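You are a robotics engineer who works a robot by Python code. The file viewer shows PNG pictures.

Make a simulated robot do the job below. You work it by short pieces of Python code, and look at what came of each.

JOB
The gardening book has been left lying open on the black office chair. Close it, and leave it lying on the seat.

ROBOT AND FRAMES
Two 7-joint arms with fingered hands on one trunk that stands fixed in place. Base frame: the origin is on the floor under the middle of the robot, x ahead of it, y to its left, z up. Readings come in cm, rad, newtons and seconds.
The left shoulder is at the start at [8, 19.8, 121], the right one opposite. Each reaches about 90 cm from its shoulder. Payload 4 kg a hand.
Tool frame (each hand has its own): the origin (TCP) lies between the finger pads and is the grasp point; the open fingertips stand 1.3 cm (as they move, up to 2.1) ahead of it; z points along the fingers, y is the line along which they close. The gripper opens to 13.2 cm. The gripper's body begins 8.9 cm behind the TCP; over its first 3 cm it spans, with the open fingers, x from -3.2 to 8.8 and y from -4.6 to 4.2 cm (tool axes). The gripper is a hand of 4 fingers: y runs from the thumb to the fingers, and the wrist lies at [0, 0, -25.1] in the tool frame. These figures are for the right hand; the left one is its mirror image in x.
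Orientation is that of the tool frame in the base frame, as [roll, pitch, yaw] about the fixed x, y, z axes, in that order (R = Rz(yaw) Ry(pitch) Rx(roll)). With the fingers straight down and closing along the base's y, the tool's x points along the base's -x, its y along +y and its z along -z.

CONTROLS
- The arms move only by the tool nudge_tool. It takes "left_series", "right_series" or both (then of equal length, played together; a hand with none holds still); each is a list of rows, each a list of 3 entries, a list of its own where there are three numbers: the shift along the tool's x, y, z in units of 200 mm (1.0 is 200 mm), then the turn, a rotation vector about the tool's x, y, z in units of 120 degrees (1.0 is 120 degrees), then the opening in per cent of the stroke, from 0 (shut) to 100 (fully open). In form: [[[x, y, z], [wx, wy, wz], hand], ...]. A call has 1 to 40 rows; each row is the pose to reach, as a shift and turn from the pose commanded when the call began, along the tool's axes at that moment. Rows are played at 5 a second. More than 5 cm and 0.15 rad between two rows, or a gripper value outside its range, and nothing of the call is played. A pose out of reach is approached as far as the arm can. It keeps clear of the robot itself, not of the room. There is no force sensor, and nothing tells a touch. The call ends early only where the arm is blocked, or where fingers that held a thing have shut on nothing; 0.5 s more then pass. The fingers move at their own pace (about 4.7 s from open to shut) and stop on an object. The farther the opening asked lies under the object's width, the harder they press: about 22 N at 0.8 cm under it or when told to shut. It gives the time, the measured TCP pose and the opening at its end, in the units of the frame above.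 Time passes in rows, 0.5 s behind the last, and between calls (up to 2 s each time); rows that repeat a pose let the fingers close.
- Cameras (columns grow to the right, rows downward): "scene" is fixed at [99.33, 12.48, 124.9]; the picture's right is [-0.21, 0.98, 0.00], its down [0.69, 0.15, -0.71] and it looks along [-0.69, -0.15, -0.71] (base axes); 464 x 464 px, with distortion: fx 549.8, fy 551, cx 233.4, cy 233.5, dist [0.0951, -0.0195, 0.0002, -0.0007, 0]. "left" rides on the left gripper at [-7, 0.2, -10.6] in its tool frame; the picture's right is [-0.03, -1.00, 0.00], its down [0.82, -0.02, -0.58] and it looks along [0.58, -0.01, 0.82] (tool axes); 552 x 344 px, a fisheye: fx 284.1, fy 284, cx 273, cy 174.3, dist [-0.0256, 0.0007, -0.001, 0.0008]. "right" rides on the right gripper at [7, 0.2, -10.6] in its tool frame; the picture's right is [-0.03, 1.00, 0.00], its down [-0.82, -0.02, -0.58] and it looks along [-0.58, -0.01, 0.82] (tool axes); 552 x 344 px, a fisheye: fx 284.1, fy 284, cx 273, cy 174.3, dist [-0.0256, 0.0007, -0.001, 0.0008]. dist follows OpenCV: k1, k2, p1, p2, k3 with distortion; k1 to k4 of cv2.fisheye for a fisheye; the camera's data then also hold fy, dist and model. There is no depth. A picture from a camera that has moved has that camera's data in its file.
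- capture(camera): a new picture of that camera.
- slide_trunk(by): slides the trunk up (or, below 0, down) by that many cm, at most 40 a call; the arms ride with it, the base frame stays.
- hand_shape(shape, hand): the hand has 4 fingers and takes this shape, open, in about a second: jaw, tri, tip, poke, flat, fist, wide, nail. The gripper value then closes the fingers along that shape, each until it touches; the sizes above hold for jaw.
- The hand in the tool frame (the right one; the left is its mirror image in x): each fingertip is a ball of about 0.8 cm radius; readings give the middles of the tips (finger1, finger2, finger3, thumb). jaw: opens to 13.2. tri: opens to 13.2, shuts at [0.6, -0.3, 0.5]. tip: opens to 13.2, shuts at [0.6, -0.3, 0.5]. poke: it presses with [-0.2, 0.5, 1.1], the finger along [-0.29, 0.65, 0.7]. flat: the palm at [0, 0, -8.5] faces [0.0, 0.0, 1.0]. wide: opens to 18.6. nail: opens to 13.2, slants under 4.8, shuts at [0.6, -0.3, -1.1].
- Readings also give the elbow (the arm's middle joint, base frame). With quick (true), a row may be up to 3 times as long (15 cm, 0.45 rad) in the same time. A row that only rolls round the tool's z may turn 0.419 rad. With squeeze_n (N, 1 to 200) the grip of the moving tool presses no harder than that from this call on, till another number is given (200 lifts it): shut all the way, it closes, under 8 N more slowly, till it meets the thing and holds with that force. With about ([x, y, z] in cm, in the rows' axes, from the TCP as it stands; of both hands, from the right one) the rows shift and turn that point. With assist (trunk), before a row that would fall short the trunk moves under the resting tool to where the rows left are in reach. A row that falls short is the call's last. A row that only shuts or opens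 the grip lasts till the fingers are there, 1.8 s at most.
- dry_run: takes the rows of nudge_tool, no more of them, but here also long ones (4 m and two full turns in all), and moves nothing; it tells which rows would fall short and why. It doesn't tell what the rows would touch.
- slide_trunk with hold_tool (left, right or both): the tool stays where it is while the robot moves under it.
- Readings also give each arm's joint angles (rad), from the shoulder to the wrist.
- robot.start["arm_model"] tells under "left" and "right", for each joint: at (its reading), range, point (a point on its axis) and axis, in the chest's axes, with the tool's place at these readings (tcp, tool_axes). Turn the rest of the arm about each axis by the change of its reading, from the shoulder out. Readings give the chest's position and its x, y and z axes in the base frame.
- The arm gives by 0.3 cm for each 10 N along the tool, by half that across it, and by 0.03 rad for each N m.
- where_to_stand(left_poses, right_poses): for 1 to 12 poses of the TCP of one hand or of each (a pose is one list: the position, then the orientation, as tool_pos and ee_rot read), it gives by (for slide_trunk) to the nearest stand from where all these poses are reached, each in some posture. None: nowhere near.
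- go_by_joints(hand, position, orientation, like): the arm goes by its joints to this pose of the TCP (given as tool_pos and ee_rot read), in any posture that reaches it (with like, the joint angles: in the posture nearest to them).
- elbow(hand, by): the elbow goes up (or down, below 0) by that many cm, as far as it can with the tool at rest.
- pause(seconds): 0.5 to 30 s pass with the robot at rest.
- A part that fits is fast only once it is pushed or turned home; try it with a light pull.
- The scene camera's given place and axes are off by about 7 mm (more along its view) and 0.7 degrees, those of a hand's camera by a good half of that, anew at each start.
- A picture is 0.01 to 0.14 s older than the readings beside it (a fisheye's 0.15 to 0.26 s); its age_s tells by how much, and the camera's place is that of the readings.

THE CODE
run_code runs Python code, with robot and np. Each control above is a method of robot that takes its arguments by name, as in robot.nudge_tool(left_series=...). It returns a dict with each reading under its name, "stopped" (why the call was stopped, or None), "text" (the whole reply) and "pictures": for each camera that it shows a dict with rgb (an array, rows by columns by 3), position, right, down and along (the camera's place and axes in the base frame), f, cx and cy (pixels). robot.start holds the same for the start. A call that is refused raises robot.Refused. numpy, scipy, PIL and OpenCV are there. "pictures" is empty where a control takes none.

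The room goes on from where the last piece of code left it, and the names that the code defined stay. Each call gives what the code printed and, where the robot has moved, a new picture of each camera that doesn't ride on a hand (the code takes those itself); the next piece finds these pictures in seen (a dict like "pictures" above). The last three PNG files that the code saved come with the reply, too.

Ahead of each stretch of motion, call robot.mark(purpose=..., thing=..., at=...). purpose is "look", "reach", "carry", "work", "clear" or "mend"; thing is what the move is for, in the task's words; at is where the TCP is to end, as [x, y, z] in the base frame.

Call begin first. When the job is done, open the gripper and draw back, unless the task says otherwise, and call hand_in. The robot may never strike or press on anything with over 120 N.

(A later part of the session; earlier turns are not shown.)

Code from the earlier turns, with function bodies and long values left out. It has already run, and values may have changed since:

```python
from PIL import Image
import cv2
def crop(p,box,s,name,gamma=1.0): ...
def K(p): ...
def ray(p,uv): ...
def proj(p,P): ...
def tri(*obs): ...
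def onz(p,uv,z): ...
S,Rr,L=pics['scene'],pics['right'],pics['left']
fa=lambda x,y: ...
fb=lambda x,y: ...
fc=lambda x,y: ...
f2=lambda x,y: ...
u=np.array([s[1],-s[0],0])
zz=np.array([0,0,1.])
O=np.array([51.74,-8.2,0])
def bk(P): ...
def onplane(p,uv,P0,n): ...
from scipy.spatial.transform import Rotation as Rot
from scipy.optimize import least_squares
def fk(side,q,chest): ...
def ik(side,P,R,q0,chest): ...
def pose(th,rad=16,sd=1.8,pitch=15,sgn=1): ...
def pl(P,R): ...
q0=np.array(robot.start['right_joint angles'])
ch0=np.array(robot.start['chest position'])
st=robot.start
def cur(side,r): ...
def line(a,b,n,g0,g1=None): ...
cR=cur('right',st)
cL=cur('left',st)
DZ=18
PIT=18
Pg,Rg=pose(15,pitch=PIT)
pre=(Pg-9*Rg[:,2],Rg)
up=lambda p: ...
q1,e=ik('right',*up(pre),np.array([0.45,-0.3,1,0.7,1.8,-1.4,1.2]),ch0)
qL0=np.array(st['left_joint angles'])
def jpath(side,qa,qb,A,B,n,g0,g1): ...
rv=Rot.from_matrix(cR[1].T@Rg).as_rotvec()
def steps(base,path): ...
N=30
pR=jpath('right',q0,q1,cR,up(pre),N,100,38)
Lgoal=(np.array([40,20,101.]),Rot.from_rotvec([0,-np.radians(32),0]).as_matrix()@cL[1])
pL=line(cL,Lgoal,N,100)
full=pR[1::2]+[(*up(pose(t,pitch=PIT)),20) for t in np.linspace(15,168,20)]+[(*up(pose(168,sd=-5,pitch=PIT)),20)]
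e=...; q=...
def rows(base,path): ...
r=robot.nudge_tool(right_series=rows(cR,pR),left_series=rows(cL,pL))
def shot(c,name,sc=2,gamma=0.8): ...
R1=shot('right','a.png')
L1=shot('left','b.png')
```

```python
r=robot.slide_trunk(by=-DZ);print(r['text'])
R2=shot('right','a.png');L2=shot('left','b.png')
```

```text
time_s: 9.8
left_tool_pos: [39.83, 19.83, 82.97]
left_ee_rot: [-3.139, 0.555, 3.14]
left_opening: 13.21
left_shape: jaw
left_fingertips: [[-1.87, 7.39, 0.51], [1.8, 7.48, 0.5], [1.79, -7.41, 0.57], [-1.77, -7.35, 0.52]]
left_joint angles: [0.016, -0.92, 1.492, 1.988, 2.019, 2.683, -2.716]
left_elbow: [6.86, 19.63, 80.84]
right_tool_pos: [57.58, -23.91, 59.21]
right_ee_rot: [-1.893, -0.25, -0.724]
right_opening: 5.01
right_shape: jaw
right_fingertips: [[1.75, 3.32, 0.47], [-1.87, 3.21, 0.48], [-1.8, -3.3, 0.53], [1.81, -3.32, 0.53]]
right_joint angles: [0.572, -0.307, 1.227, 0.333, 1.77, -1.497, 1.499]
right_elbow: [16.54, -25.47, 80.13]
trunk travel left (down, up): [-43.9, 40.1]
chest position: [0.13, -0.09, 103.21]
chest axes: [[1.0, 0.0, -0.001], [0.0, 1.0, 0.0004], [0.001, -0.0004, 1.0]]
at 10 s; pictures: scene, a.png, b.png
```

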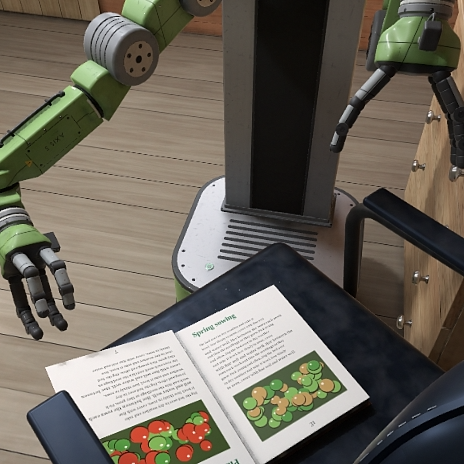

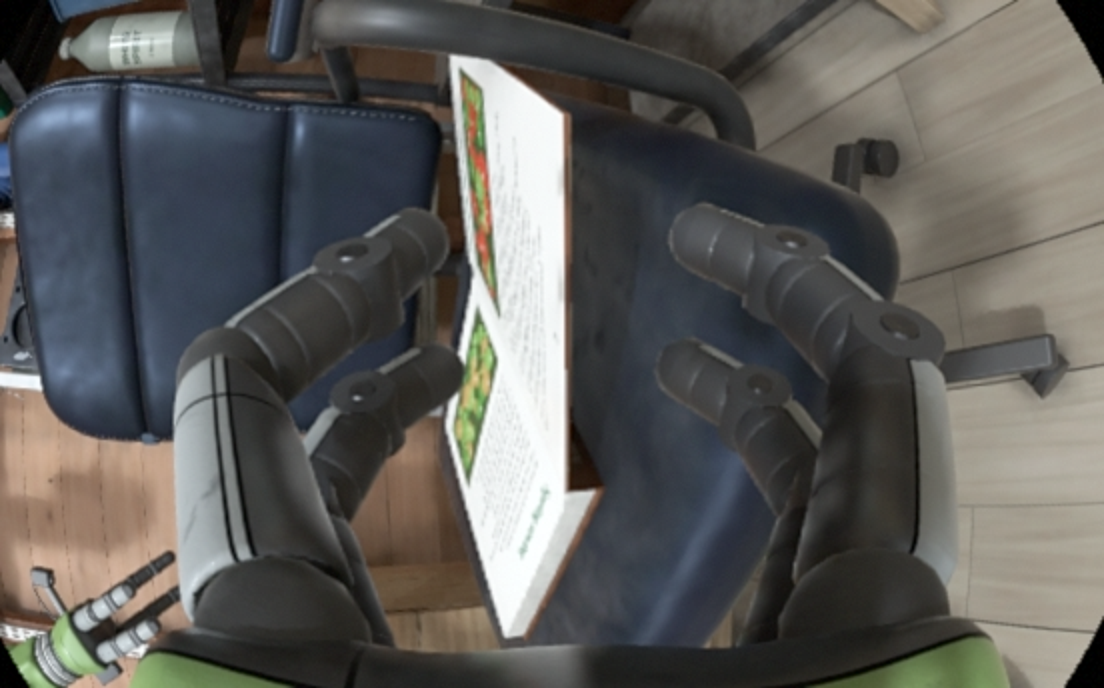

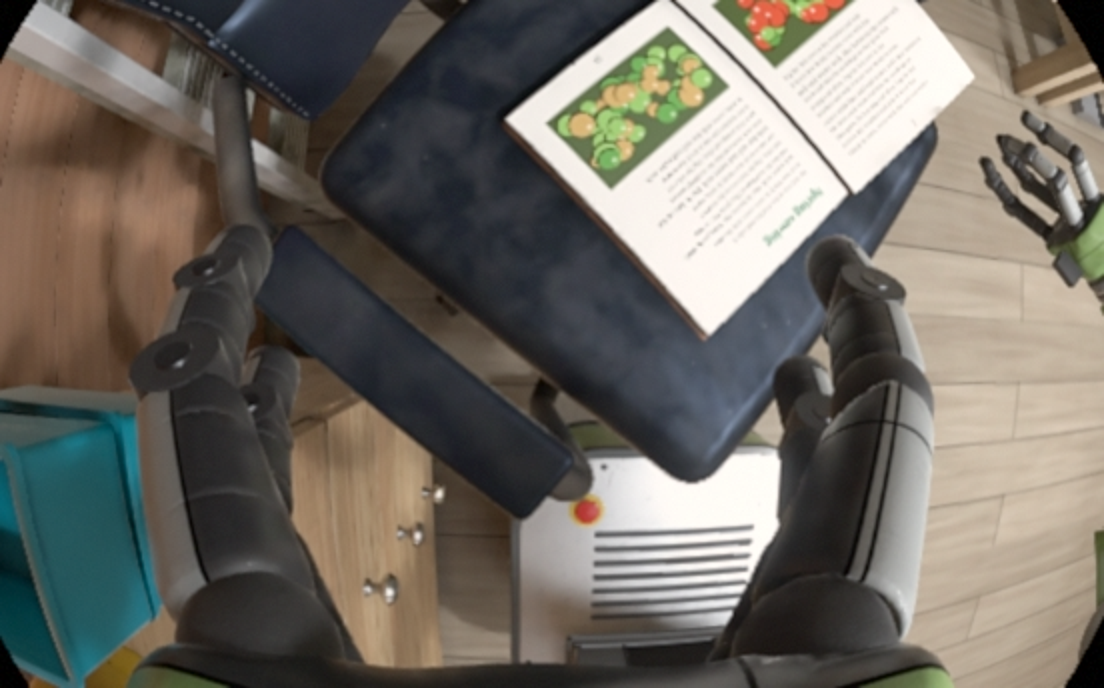

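```python
crop(R2,(215,15,315,115),9,'a.png',0.7)
crop(R2,(225,195,335,330),8,'b.png',0.6)
for n,o in dict(
 cc=[(Rr,fa(71,669)),(S,fb(175,488)),(R2,f2(564,112)),(R1,f2(891,206)),(L2,f2(975,77)),(L1,f2(883,123))],
 ccR=[(Rr,fa(71,669)),(R2,f2(564,112)),(R1,f2(891,206))],
 cs=[(Rr,fa(357,366)),(S,fb(808,298)),(R2,f2(565,489)),(L2,f2(855,194)),(L1,f2(778,222))],
 cfar=[(Rr,fa(403,897)),(R2,f2(448,55)),(R1,f2(660,99))],
 csfar=[(Rr,fa(648,660)),(L1,f2(631,67)),(R1,f2(649,277))],
 bc=[(Rr,fa(683,91)),(S,fc(215,219)),(R2,f2(504,638)),(R1,f2(693,599)),(L2,f2(707,335)),(L1,f2(659,328))],
 bfar=[(S,fc(601,668)),(R1,f2(598,421)),(L2,f2(504,120)),(L1,f2(512,172))],
 backsp=[(R2,f2(603,488)),(Rr,fa(352,345))],
 ).items():
    X,e=tri(*o);print(n,bk(X),e)
# finger joints in the tool frame
P,R=cur('right',r)
for q in [(700,238),(790,238),(900,325),(350,252),(420,238)]:
    o,d=ray(R2,f2(*q));o=R.T@(o-P);d=R.T@d
    print(q,o+d*(1.8-o[0])/d[0],o+d*(2.7-o[0])/d[0])
```

```text
cc [18.67  0.41 57.12] [0.28, 0.54, 0.23, 0.17, 0.17, 0.65]
ccR [18.78  0.3  57.24] [0.11, 0.18, 0.25]
cs [-0.06  0.31 51.85] [0.33, 0.47, 0.27, 0.18, 0.44]
cfar [17.34 23.97 57.88] [1.05, 0.86, 0.51]
csfar [-0.44 25.57 51.9 ] [0.5, 0.33, 0.26]
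bc [-19.42   0.63  51.4 ] [0.64, 0.29, 0.13, 0.17, 0.09, 0.67]
bfar [-19.76  24.88  51.68] [0.2, 0.11, 0.26, 0.32]
backsp [ 0.24  0.18 49.71] [0.03, 0.03]
(700, 238) [1.8  3.7  0.96] [ 2.7   3.11 -1.06]
(790, 238) [1.8  6.03 1.09] [ 2.7   5.04 -0.95]
(900, 325) [ 1.8   6.99 -2.76] [ 2.7   5.83 -4.14]
(350, 252) [ 1.8  -4.33  0.76] [ 2.7  -3.52 -1.23]
(420, 238) [ 1.8  -2.75  1.3 ] [ 2.7  -2.21 -0.78]
at 10 s; pictures: a.png, b.png
```

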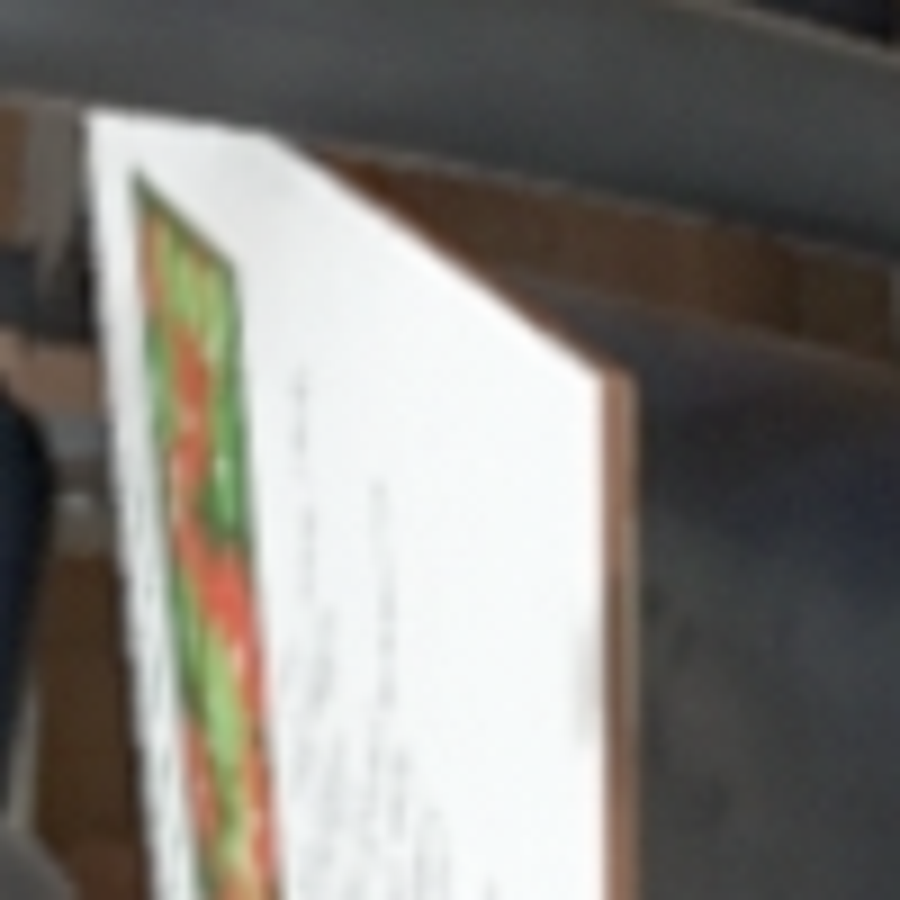

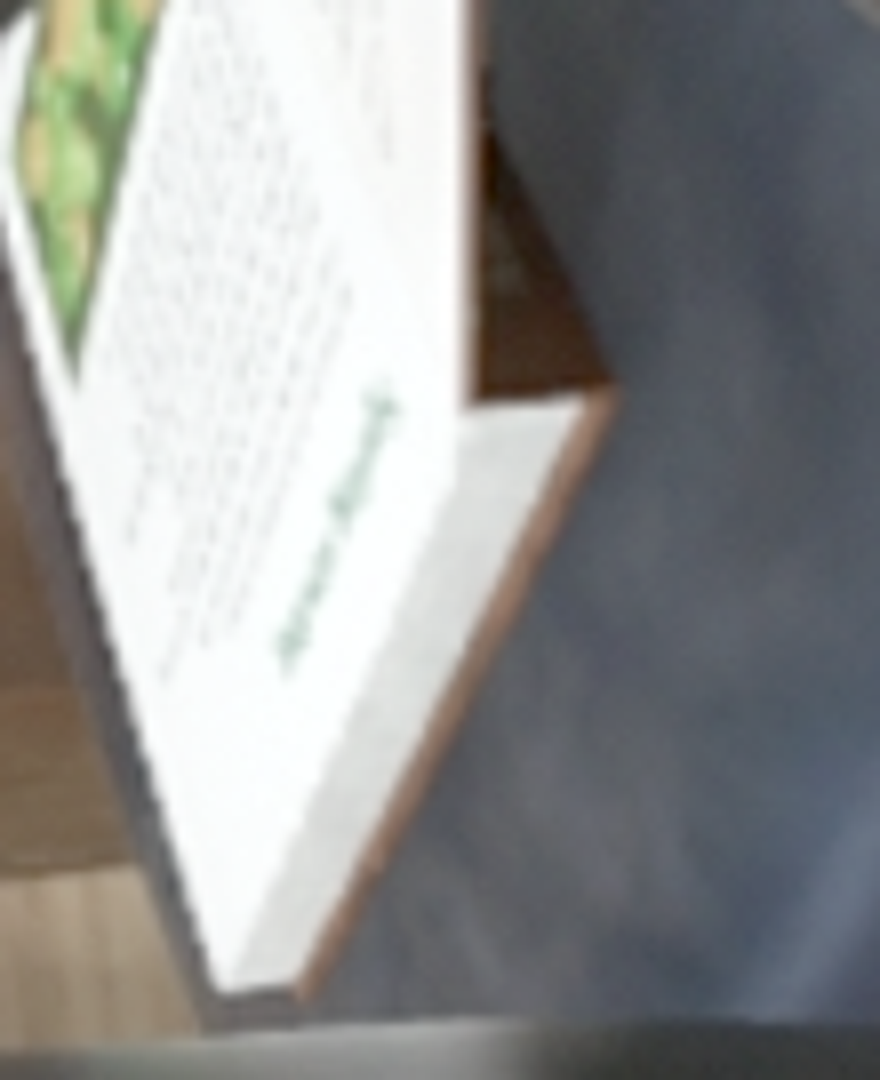

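```python
H=O+zz*51.8-0.1*u
c=cur('right',r)
G=pose(16.5,sd=2.2,pitch=PIT)
path=line(c,G,7,38,20)
arc=[(*pose(t,sd=2.2,pitch=PIT),9) for t in np.linspace(20,165,26)]
print(robot.dry_run(right_series=rows(c,path+arc))['text'])
robot.mark(purpose="reach",thing="open cover of the gardening book",at=G[0].tolist())
r=robot.nudge_tool(right_series=rows(c,path));print(r['text'],G[0])
R3=shot('right','a.png');L3=shot('left','b.png')
```

```text
every row is in reach
right fingertips at the last pose, as now bent (base frame): [[43.2, 6.3, 59.2], [45.4, 3.6, 58.2], [42.8, 3.5, 52.2], [40.6, 6.2, 53.1]]
time_s: 11.8
left_tool_pos: [39.82, 19.84, 82.96]
left_ee_rot: [-3.139, 0.555, 3.141]
left_opening: 13.21
left_shape: jaw
left_fingertips: [[-1.87, 7.39, 0.51], [1.8, 7.48, 0.5], [1.79, -7.41, 0.57], [-1.77, -7.35, 0.52]]
left_joint angles: [0.016, -0.929, 1.511, 1.981, 2.014, 2.69, -2.721]
left_elbow: [6.86, 19.63, 80.84]
right_tool_pos: [63.9, -17.73, 56.51]
right_ee_rot: [-1.901, -0.271, -0.718]
right_opening: 2.57
right_shape: jaw
right_fingertips: [[1.85, 2.04, 0.51], [-1.8, 2.04, 0.53], [-1.79, -2.0, 0.56], [1.79, -2.06, 0.52]]
right_joint angles: [0.36, -0.091, 0.99, 0.307, 1.745, -1.237, 1.379]
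right_elbow: [20.97, -24.62, 78.63]
right joints allow a turn about the tool's z of: [1.745, -4.538]
trunk travel left (down, up): [-43.9, 40.1]
chest position: [0.16, -0.02, 103.06]
chest axes: [[1.0, 0.0, -0.0012], [0.0, 1.0, 0.0003], [0.0012, -0.0003, 1.0]] [ 63.85 -17.72  56.34]
at 12 s; pictures: scene, a.png, b.png
```

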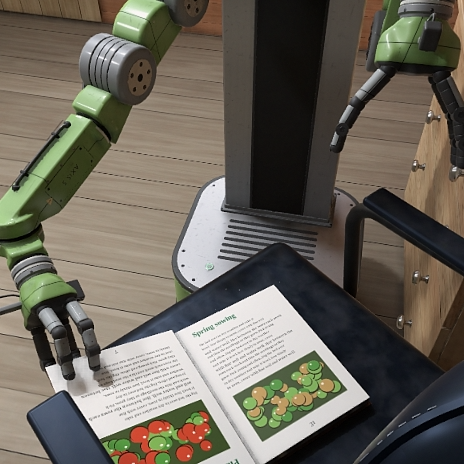

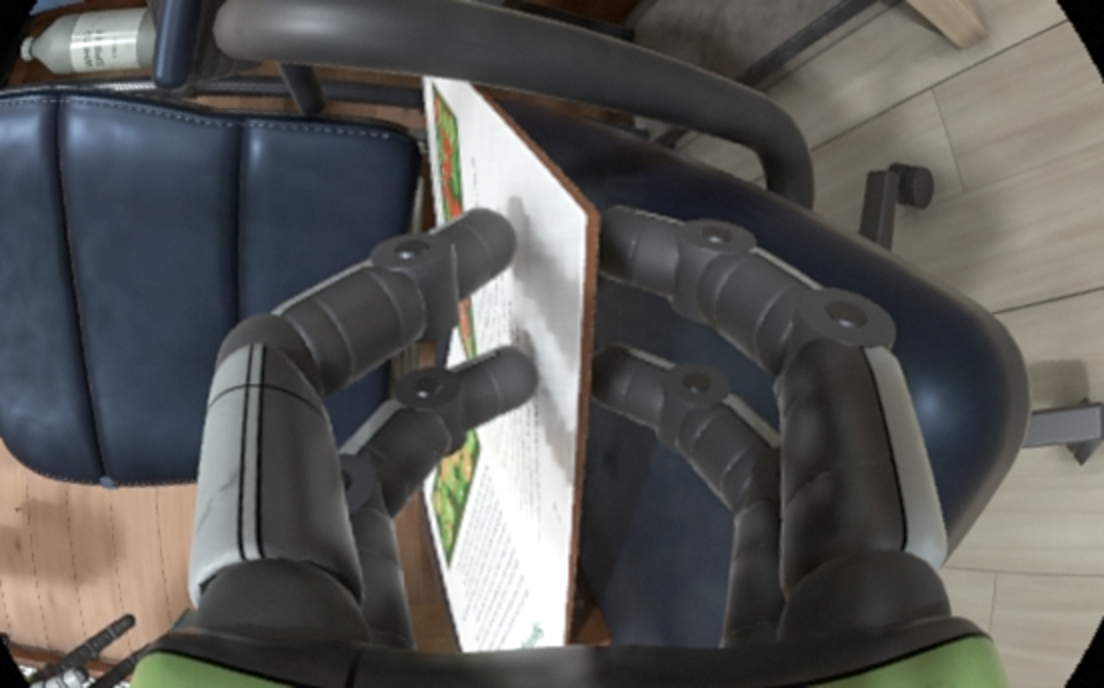

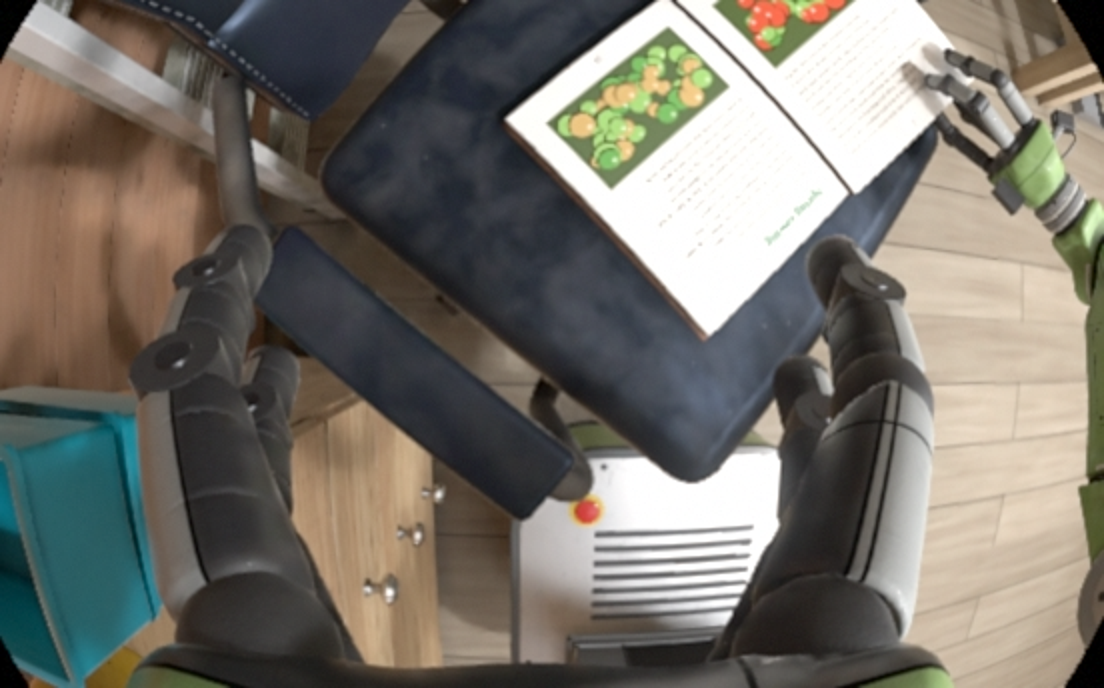

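```python
c=cur('right',r)
ths=np.r_[18,20,23,27,np.linspace(31,150,24)]
arc=[(*pose(t,sd=2.3,pitch=PIT),10) for t in ths]
print(steps(c,arc))
robot.mark(purpose="work",thing="close the gardening book",at=arc[-1][0].tolist())
r=robot.nudge_tool(right_series=rows(c,arc));print(r['text'],arc[-1][0])
R4=shot('right','a.png');L4=shot('left','b.png')
```

```text
(np.float64(1.444338229301003), 0.09030181782057684, 2.3325648637609553)
time_s: 15.5
left_tool_pos: [40.04, 19.98, 82.94]
left_ee_rot: [-3.141, 0.552, 3.138]
left_opening: 13.21
left_shape: jaw
left_fingertips: [[-1.87, 7.39, 0.51], [1.8, 7.48, 0.5], [1.79, -7.41, 0.57], [-1.77, -7.35, 0.52]]
left_joint angles: [0.016, -0.948, 1.545, 1.963, 2.021, 2.681, -2.714]
left_elbow: [6.86, 19.63, 80.84]
right_tool_pos: [57.32, -10.63, 66.75]
right_ee_rot: [-2.347, -1.115, -0.097]
right_opening: 1.35
right_shape: jaw
right_fingertips: [[1.84, 1.55, 0.47], [-1.79, 1.49, 0.47], [-1.88, -1.55, 0.51], [1.76, -1.46, 0.58]]
right_joint angles: [0.222, -0.689, 1.293, 0.979, 1.517, -1.183, 0.876]
right_elbow: [9.81, -20.13, 77.72]
right joints allow a turn about the tool's z of: [2.269, -4.189]
trunk travel left (down, up): [-43.5, 40.5]
chest position: [0.26, 0.0, 102.63]
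chest axes: [[1.0, 0.0, -0.0039], [0.0, 1.0, 0.0005], [0.0039, -0.0005, 1.0]]
stopped in row 15 (right hand): the arm was blocked; the commanded pose is now the measured one [43.78  3.49 59.8 ]
at 15 s; pictures: scene, a.png, b.png
```

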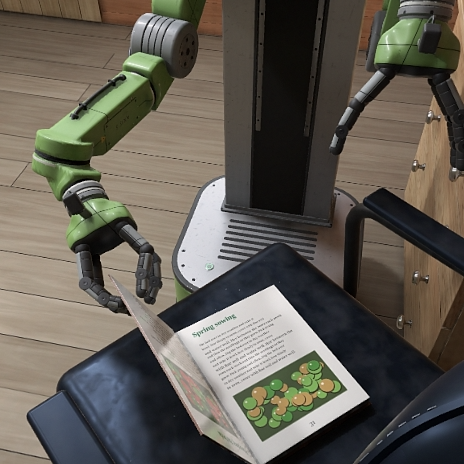

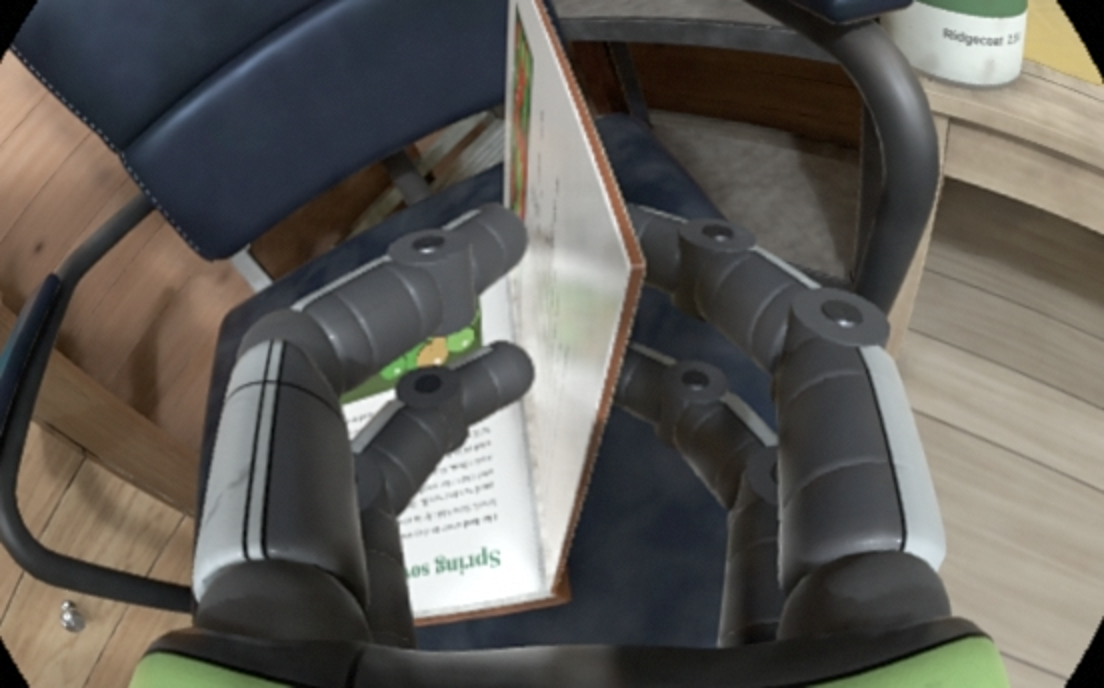

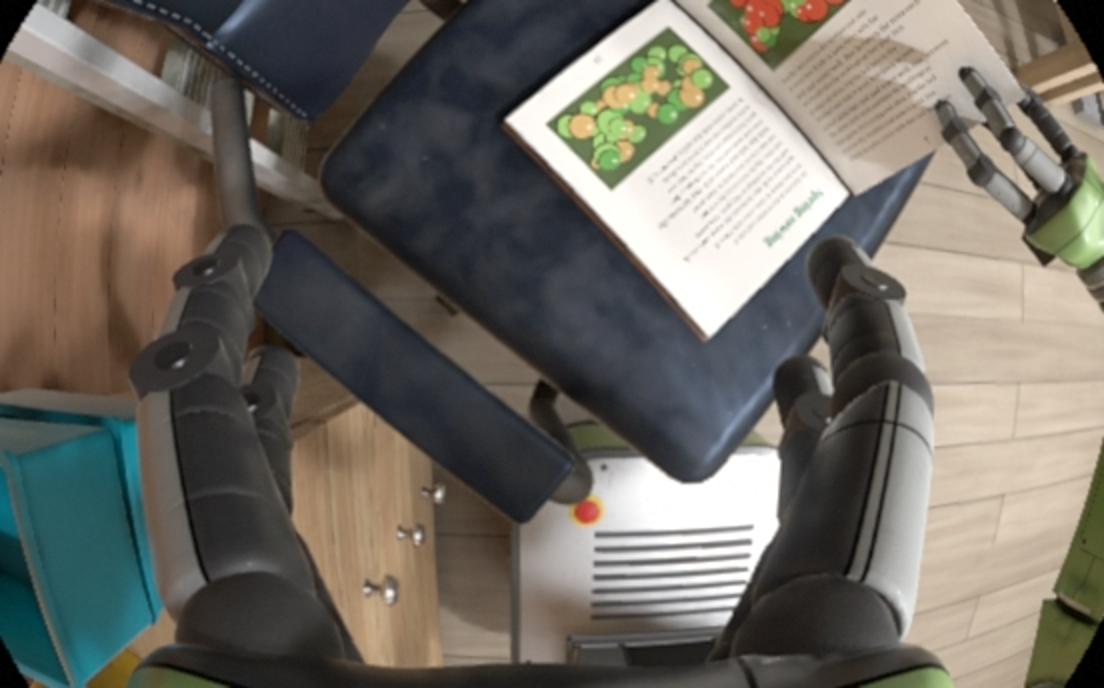

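```python
rr=robot.capture(camera='right');print(rr['text'])
R5=rr['pictures']['right'];S5=robot.capture(camera='scene')['pictures']['scene'];L5=robot.capture(camera='left')['pictures']['left']
def overlay(p,P,name,sc=2,gamma=0.7,box=None):
    a=((p['rgb']/255.)**gamma*255).astype(np.uint8);a=cv2.resize(a,None,fx=sc,fy=sc,interpolation=cv2.INTER_CUBIC)
    for x,y in proj(p,np.array(P)): cv2.circle(a,(int((x+.5)*sc),int((y+.5)*sc)),3,(255,0,255),-1)
    im=Image.fromarray(a)
    if box: im=im.crop([b*sc for b in box])
    im.save(name)
P,R=cur('right',r)
tips=[P+R@np.array(t) for t in r['right_fingertips']]
print(bk(P),[bk(t) for t in tips])
overlay(R5,tips,'a.png');overlay(S5,tips,'b.png',4,box=(20,180,300,464));overlay(S5,tips,'c.png',2)
print(fk('right',np.array(r['right_joint angles']),np.array(r['chest position']))[2])
```

```text
taken
[ 5.61  2.36 66.75] [array([ 7.69,  3.17, 67.77]), array([ 6.42,  2.13, 64.53]), array([ 3.53,  2.48, 65.39]), array([ 4.82,  3.58, 68.61])]
[[  8.16 -19.76 112.65]
 [  8.17 -19.76 102.65]
 [ -2.23 -17.4   89.68]
 [  9.97 -20.16  77.91]
 [ 19.54 -22.32  74.44]
 [ 39.78 -26.89  74.71]
 [ 44.66 -22.35  72.57]]
at 15 s; pictures: a.png, b.png, c.png
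```

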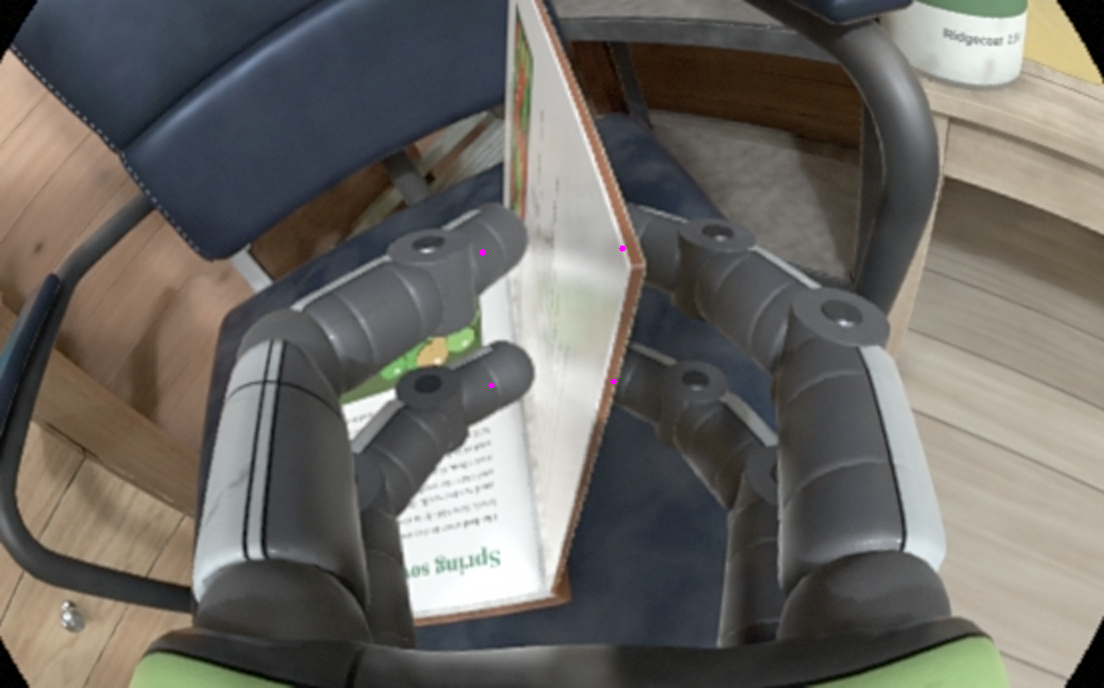

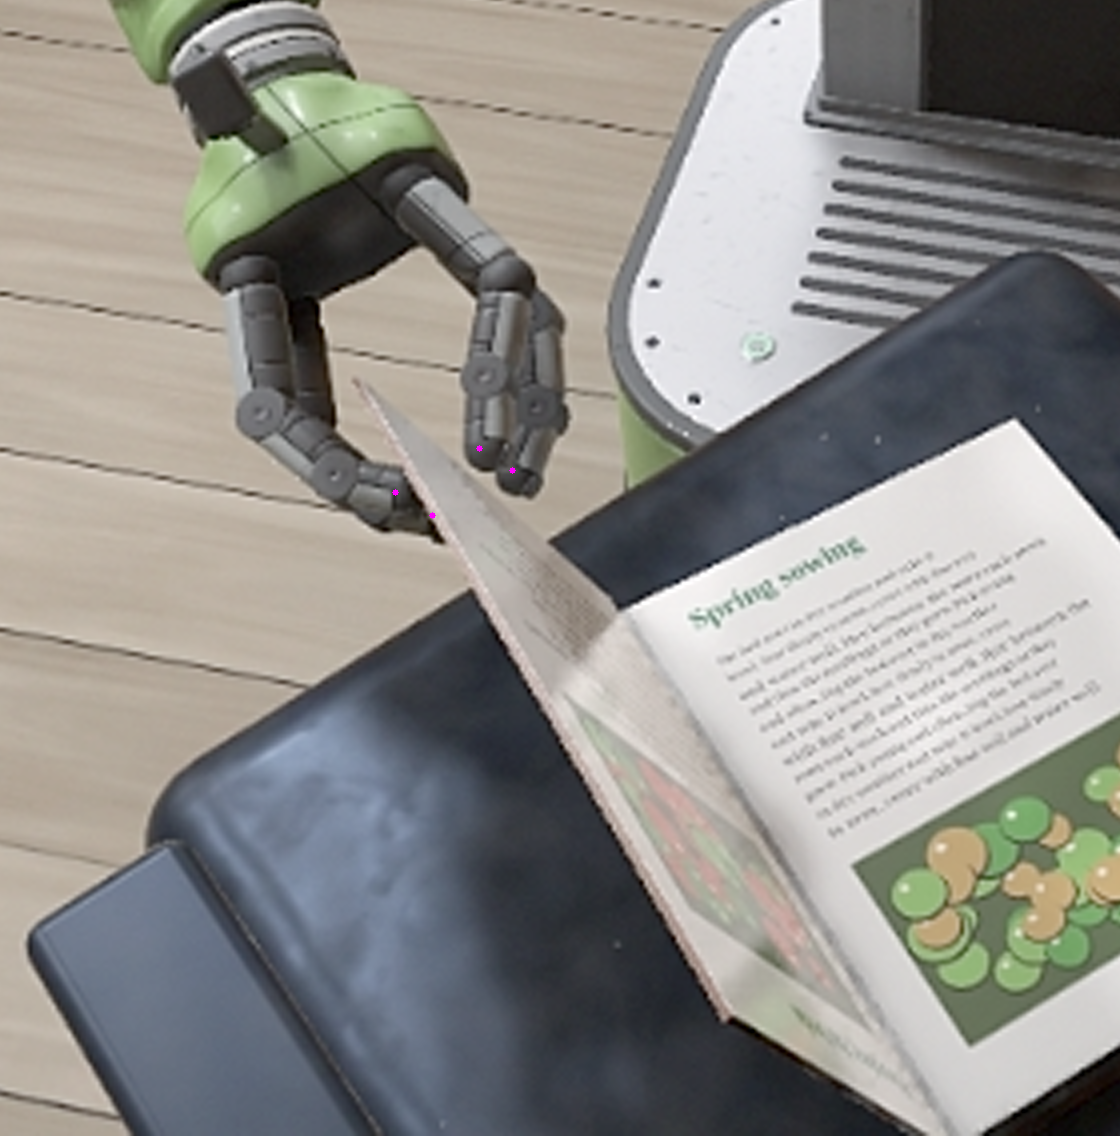

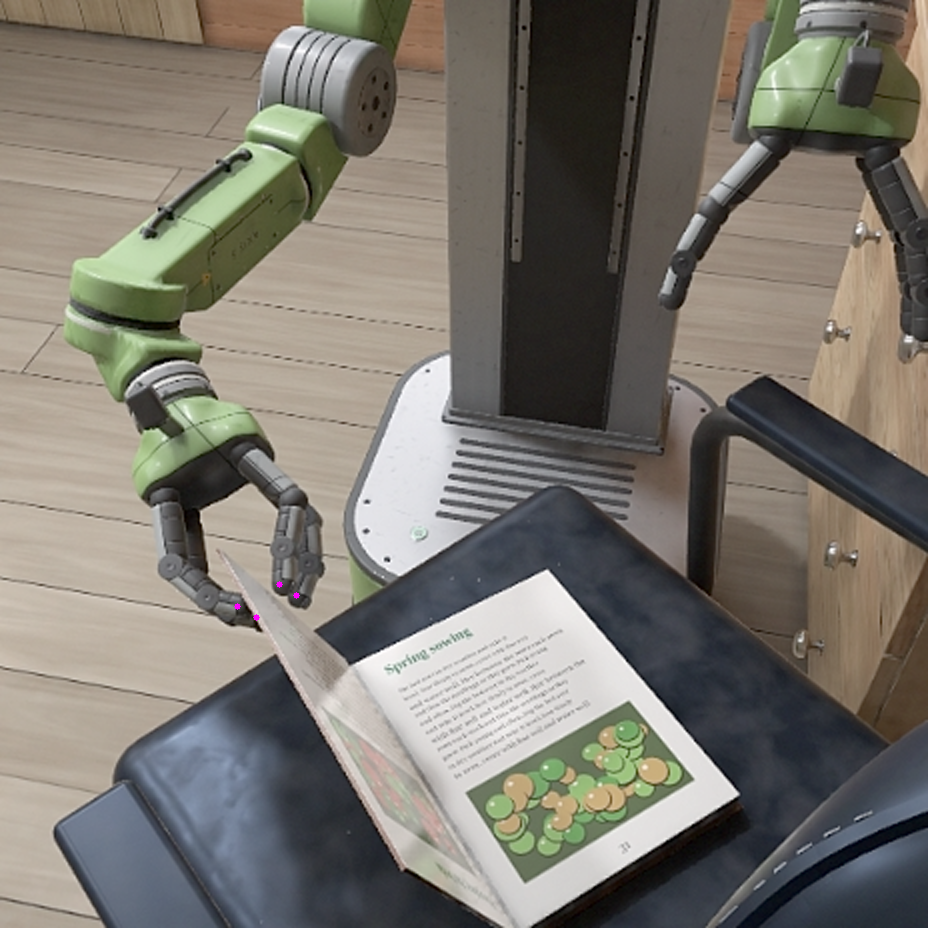

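```python
g=lambda p:cv2.cvtColor(p['rgb'],cv2.COLOR_RGB2GRAY).astype(np.float32)
def shift(a,b,x,y,h=14):
    A=g(a)[y-h:y+h,x-h:x+h];B=g(b)[y-h:y+h,x-h:x+h]
    w=np.eye(2,3,dtype=np.float32)
    try: cc,w=cv2.findTransformECC(A,B,w,cv2.MOTION_TRANSLATION);return w[:,2],round(cc,2)
    except Exception as e: return None
for n,(x,y) in dict(book=(274,287),book2=(368,397),seat=(280,245),armL=(380,192),armR=(30,415),base=(210,267),column=(226,60),knob=(455,172)).items(): print(n,shift(S,S5,x,y))
c=cur('right',r)
arc=[(*pose(t,sd=2.3,pitch=PIT),10) for t in np.linspace(72,150,22)]
print(robot.dry_run(right_series=rows(c,arc))['text'])
q=np.array(r['right_joint angles']);ch=np.array(r['chest position'])
for P,R,_ in arc[::3]:
    q,e=ik('right',P,R,q,ch);print(q,round(e,2),fk('right',q,ch)[2][2])
crop(L5,(400,0,552,344),3,'a.png',0.7)
```

```text
book (array([ 0.13, -0.01], dtype=float32), 1.0)
book2 (array([ 0.02, -0.01], dtype=float32), 1.0)
seat (array([-0.1 ,  0.02], dtype=float32), 0.99)
armL (array([ 0.08, -0.09], dtype=float32), 1.0)
armR (array([-0.02, -0.03], dtype=float32), 1.0)
base (array([ 0.07, -0.01], dtype=float32), 1.0)
column (array([ 0.01, -0.02], dtype=float32), 1.0)
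knob None
every row is in reach
right fingertips at the last pose, as now bent (base frame): [[43.8, 5.0, 61.8], [45.6, 2.3, 60.1], [43.9, 2.8, 57.6], [42.3, 5.6, 59.3]]
[ 0.22 -0.71  1.3   1.    1.52 -1.19  0.86] 0.0 [ -2.47 -17.42  89.87]
[ 0.16 -0.8   1.29  1.13  1.47 -1.14  0.71] 0.0 [ -3.77 -17.85  91.  ]
[ 0.09 -0.88  1.26  1.25  1.42 -1.07  0.53] 0.0 [ -4.76 -18.6   91.99]
[ 0.01 -0.94  1.2   1.34  1.36 -0.97  0.34] 0.0 [ -5.38 -19.65  92.74]
[-0.08 -0.97  1.13  1.42  1.31 -0.86  0.14] 0.0 [ -5.62 -20.9   93.14]
[-0.18 -0.97  1.05  1.46  1.26 -0.74 -0.07] 0.0 [ -5.45 -22.22  93.15]
[-0.27 -0.94  0.95  1.49  1.23 -0.62 -0.29] 0.0 [ -4.9  -23.4   92.75]
[-0.35 -0.88  0.83  1.5   1.22 -0.51 -0.53] 0.0 [ -3.99 -24.25  91.97]
at 15 s; pictures: scene, a.png
```

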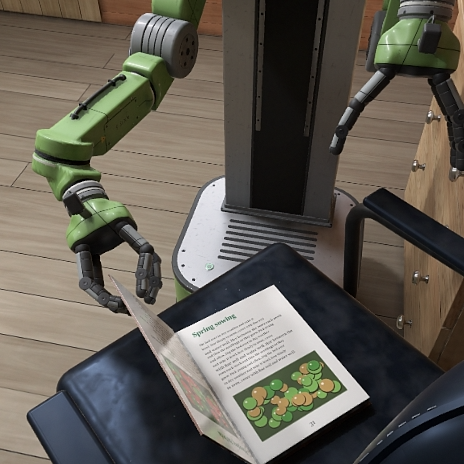

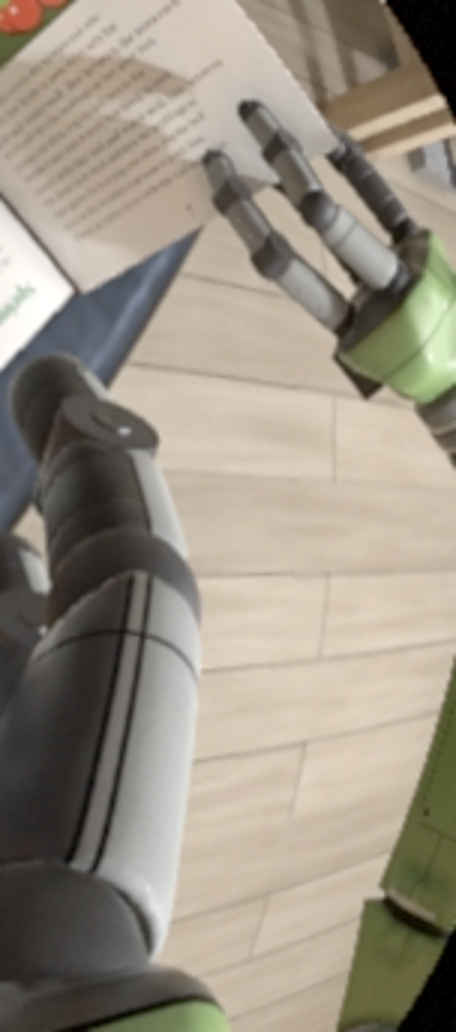

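```python
print('col base R',tri((S,f2(450,403)),(L,f2(727,341))),'col base L',tri((S,f2(660,440)),(L,f2(552,338))))
for q_ in [(446,5),(448,200)]:
    o,d=ray(S,f2(*q_));print([o+d*(x-o[0])/d[0] for x in (-10,-5,0,5)])
q=np.array(r['right_joint angles'])
J=fk('right',q,ch)[2]
overlay(S5,list(J)+[J[3]+k*np.array([0.22,0.975,0]) for k in(-5,5)],'a.png',3,box=(0,0,340,240))
P,R=c
for j3 in (1.6,1.29,1.0,0.7,0.4):
    f=lambda x:np.r_[fk('right',x,ch)[0]-P,20*Rot.from_matrix(fk('right',x,ch)[1]@R.T).as_rotvec(),10*(x[2]-j3)]
    x=least_squares(f,q).x;print(x,fk('right',x,ch)[2][2:4].ravel())
```

```text
col base R (array([ -3.23, -11.87,  30.1 ]), [0.71, 0.71]) col base L (array([-3.36, 14.66, 29.49]), [0.09, 0.09])
[array([-10.  , -13.77,  77.95]), array([ -5.  , -12.57,  80.09]), array([  0.  , -11.37,  82.24]), array([  5.  , -10.17,  84.39])]
[array([-10.  , -13.88,  55.87]), array([ -5.  , -12.67,  59.03]), array([  0.  , -11.47,  62.18]), array([  5.  , -10.26,  65.34])]
[ 0.22 -0.79  1.6   0.64  1.58 -1.13  0.71] [ -3.5  -17.1   90.87  10.75 -20.34  81.85]
[ 0.22 -0.68  1.29  0.97  1.52 -1.19  0.88] [ -2.16 -17.4   89.62  10.07 -20.18  77.88]
[ 0.22 -0.55  1.    1.23  1.48 -1.23  1.  ] [ -0.39 -17.81  88.34   9.89 -20.14  74.77]
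[ 0.22 -0.4   0.7   1.46  1.45 -1.28  1.1 ] [  1.79 -18.3   87.19   9.97 -20.16  72.2 ]
[ 0.22 -0.25  0.4   1.67  1.44 -1.32  1.18] [  4.18 -18.84  86.36  10.16 -20.2   70.32]
at 15 s; pictures: a.png
```

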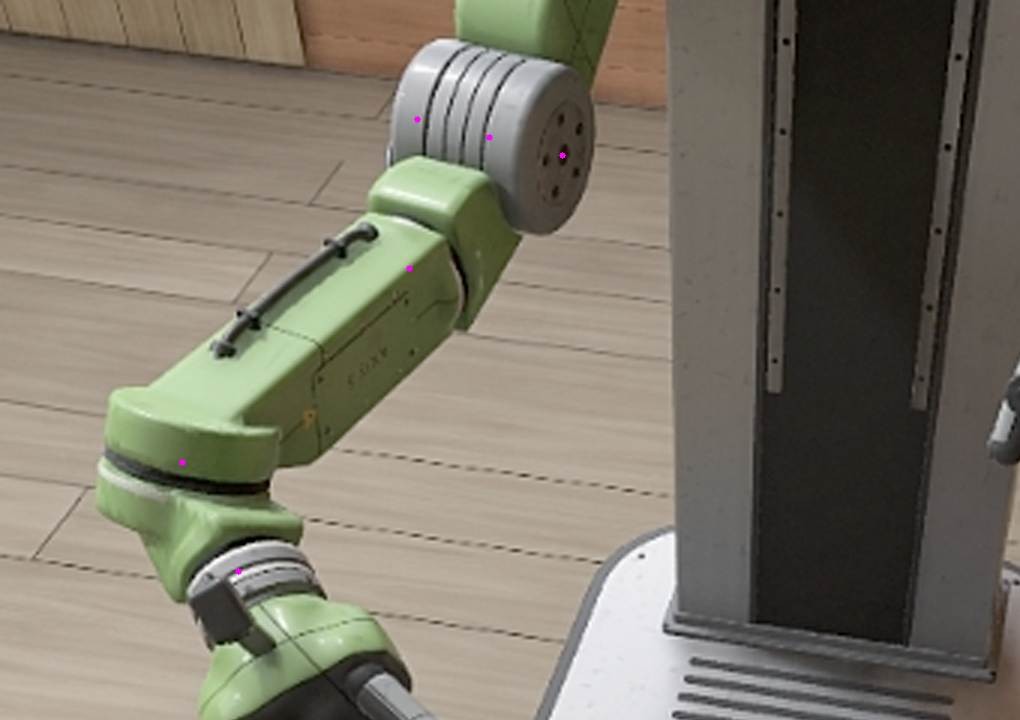

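```python
robot.mark(purpose="mend",thing="elbow clear of the trunk, to close the gardening book",at=c[0].tolist())
r=robot.elbow(hand='right',by=-6);print(r['text'])
print(fk('right',np.array(r['right_joint angles']),np.array(r['chest position']))[2][2])
R6=shot('right','a.png')
```

```text
time_s: 15.9
left_tool_pos: [40.03, 19.97, 82.91]
left_ee_rot: [-3.141, 0.552, 3.138]
left_opening: 13.21
left_shape: jaw
left_fingertips: [[-1.87, 7.39, 0.51], [1.8, 7.48, 0.5], [1.79, -7.41, 0.57], [-1.77, -7.35, 0.52]]
left_joint angles: [0.016, -0.948, 1.543, 1.965, 2.021, 2.681, -2.712]
left_elbow: [6.86, 19.63, 80.84]
right_tool_pos: [57.43, -10.53, 66.62]
right_ee_rot: [-2.348, -1.112, -0.098]
right_opening: 1.35
right_shape: jaw
right_fingertips: [[1.84, 1.55, 0.47], [-1.79, 1.49, 0.47], [-1.88, -1.55, 0.51], [1.76, -1.46, 0.58]]
right_joint angles: [0.222, -0.691, 1.295, 0.979, 1.515, -1.183, 0.878]
right_elbow: [9.58, -20.0, 77.94]
right hand out of reach, approached as far as the arm can: row 1
trunk travel left (down, up): [-43.5, 40.5]
chest position: [0.28, -0.01, 102.62]
chest axes: [[1.0, 0.0, -0.004], [0.0, 1.0, 0.0007], [0.004, -0.0007, 1.0]]
[ -2.24 -17.41  89.69]
at 16 s; pictures: scene, a.png
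```

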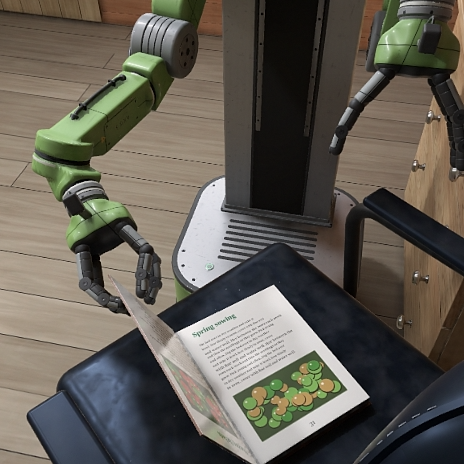

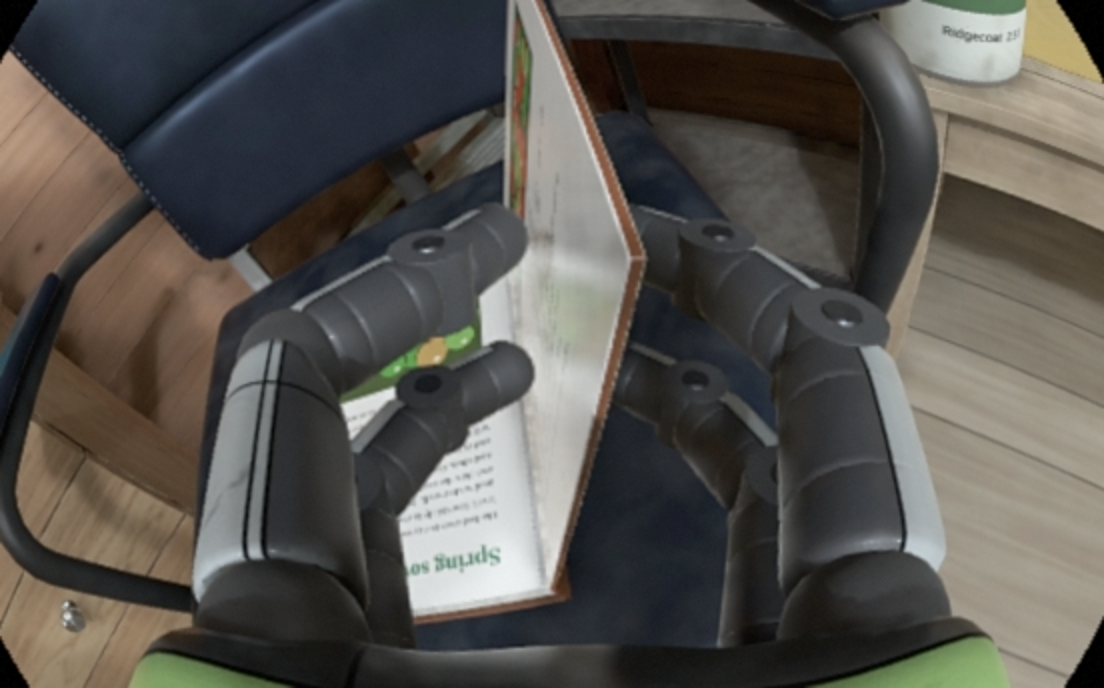

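```python
c=cur('right',r);ch=np.array(r['chest position'])
def clr(q,ch):
    J=fk('right',q,ch)[2][2];d=np.array([-7,-13.05])-J[:2]
    a=-(d@[np.cos(q[0]),-np.sin(q[0])])-5.6;b=d@[np.sin(q[0]),np.cos(q[0])]-5
    return round(a,1),round(b,1)
for up_ in (10,14):
    q=np.array(r['right_joint angles'])
    for h in np.linspace(0,up_,8): q,e=ik('right',*c,q,ch+zz*h)
    print(up_,q,clr(q,ch))
    for t in range(70,171,5):
        q,e=ik('right',*pose(t,sd=2.3,pitch=PIT),q,ch+zz*up_)
        if t%10==0:print('  ',t,q,round(e,2),clr(q,ch))
```

```text
10 [ 0.22 -0.49  1.01  0.81  1.64 -1.09  0.57] (np.float64(2.8), np.float64(-1.7))
   70 [ 0.22 -0.5   1.02  0.81  1.65 -1.11  0.58] 0.0 (np.float64(2.7), np.float64(-1.8))
   80 [ 0.18 -0.59  1.03  0.92  1.62 -1.06  0.44] 0.0 (np.float64(1.2), np.float64(-1.0))
   90 [ 0.12 -0.67  1.02  1.02  1.59 -1.    0.28] 0.0 (np.float64(-0.2), np.float64(-0.1))
   100 [ 0.05 -0.73  0.99  1.11  1.57 -0.92  0.1 ] 0.0 (np.float64(-1.2), np.float64(1.0))
   110 [-0.03 -0.76  0.94  1.18  1.55 -0.83 -0.1 ] 0.0 (np.float64(-2.2), np.float64(2.2))
   120 [-0.11 -0.76  0.86  1.23  1.55 -0.73 -0.31] 0.0 (np.float64(-2.9), np.float64(3.4))
   130 [-0.2  -0.74  0.77  1.27  1.58 -0.62 -0.55] 0.0 (np.float64(-3.4), np.float64(4.6))
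   140 [-0.28 -0.69  0.65  1.3   1.63 -0.53 -0.82] 0.0 (np.float64(-3.5), np.float64(5.7))
   150 [-0.36 -0.6   0.49  1.32  1.74 -0.45 -1.12] 0.0 (np.float64(-3.2), np.float64(6.6))
   160 [-0.41 -0.49  0.31  1.33  1.91 -0.4  -1.49] 0.0 (np.float64(-2.3), np.float64(7.2))
   170 [-0.45 -0.38  0.15  1.31  2.15 -0.39 -1.9 ] 0.0 (np.float64(-1.0), np.float64(7.6))
14 [ 0.22 -0.38  0.88  0.73  1.72 -1.07  0.43] (np.float64(4.5), np.float64(-1.7))
   70 [ 0.22 -0.39  0.89  0.73  1.72 -1.09  0.45] 0.0 (np.float64(4.3), np.float64(-1.8))
   80 [ 0.18 -0.49  0.91  0.85  1.69 -1.04  0.31] 0.0 (np.float64(2.6), np.float64(-1.0))
   90 [ 0.12 -0.57  0.9   0.94  1.67 -0.98  0.14] 0.0 (np.float64(1.2), np.float64(-0.1))
   100 [ 0.05 -0.63  0.87  1.03  1.66 -0.9  -0.04] 0.0 (np.float64(0.1), np.float64(1.0))
   110 [-0.03 -0.65  0.82  1.09  1.66 -0.81 -0.25] 0.0 (np.float64(-0.8), np.float64(2.2))
   120 [-0.11 -0.66  0.74  1.14  1.68 -0.71 -0.48] 0.0 (np.float64(-1.5), np.float64(3.4))
   130 [-0.2  -0.63  0.64  1.18  1.74 -0.62 -0.74] 0.0 (np.float64(-1.9), np.float64(4.6))
   140 [-0.28 -0.56  0.51  1.21  1.84 -0.53 -1.04] 0.0 (np.float64(-1.9), np.float64(5.7))
   150 [-0.36 -0.47  0.35  1.22  2.   -0.47 -1.4 ] 0.0 (np.float64(-1.4), np.float64(6.6))
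   160 [-0.41 -0.37  0.2   1.2   2.22 -0.45 -1.79] 0.0 (np.float64(-0.4), np.float64(7.2))
   170 [-0.45 -0.26  0.08  1.12  2.46 -0.49 -2.19] 0.0 (np.float64(0.9), np.float64(7.6))
at 16 s; pictures: none, as the robot has not moved
```

```python
robot.mark(purpose="mend",thing="upper arm clear of the trunk, to close the gardening book",at=c[0].tolist())
r=robot.slide_trunk(by=15,hold_tool='right');print(r['text'])
ch=np.array(r['chest position']);print(clr(np.array(r['right_joint angles']),ch))
R6=shot('right','a.png')
```

```text
time_s: 20.0
left_tool_pos: [39.82, 20.02, 93.02]
left_ee_rot: [-3.139, 0.555, 3.138]
left_opening: 13.21
left_shape: jaw
left_fingertips: [[-1.87, 7.39, 0.51], [1.8, 7.48, 0.5], [1.79, -7.41, 0.57], [-1.77, -7.35, 0.52]]
left_joint angles: [0.014, -1.009, 1.66, 1.913, 2.012, 2.691, -2.721]
left_elbow: [6.76, 19.89, 90.89]
right_tool_pos: [57.11, -10.34, 66.78]
right_ee_rot: [-2.349, -1.115, -0.095]
right_opening: 1.35
right_shape: jaw
right_fingertips: [[1.84, 1.55, 0.47], [-1.79, 1.49, 0.47], [-1.88, -1.55, 0.51], [1.76, -1.46, 0.58]]
right_joint angles: [0.22, -0.564, 1.15, 0.763, 1.639, -1.098, 0.583]
right_elbow: [11.06, -20.5, 84.77]
right hand out of reach, approached as far as the arm can: row 1
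trunk travel left (down, up): [-51.9, 32.1]
chest position: [0.12, 0.16, 110.96]
chest axes: [[1.0, 0.0, -0.001], [0.0, 1.0, 0.0001], [0.001, -0.0001, 1.0]]
(np.float64(1.5), np.float64(-1.9))
at 20 s; pictures: scene, a.png
```

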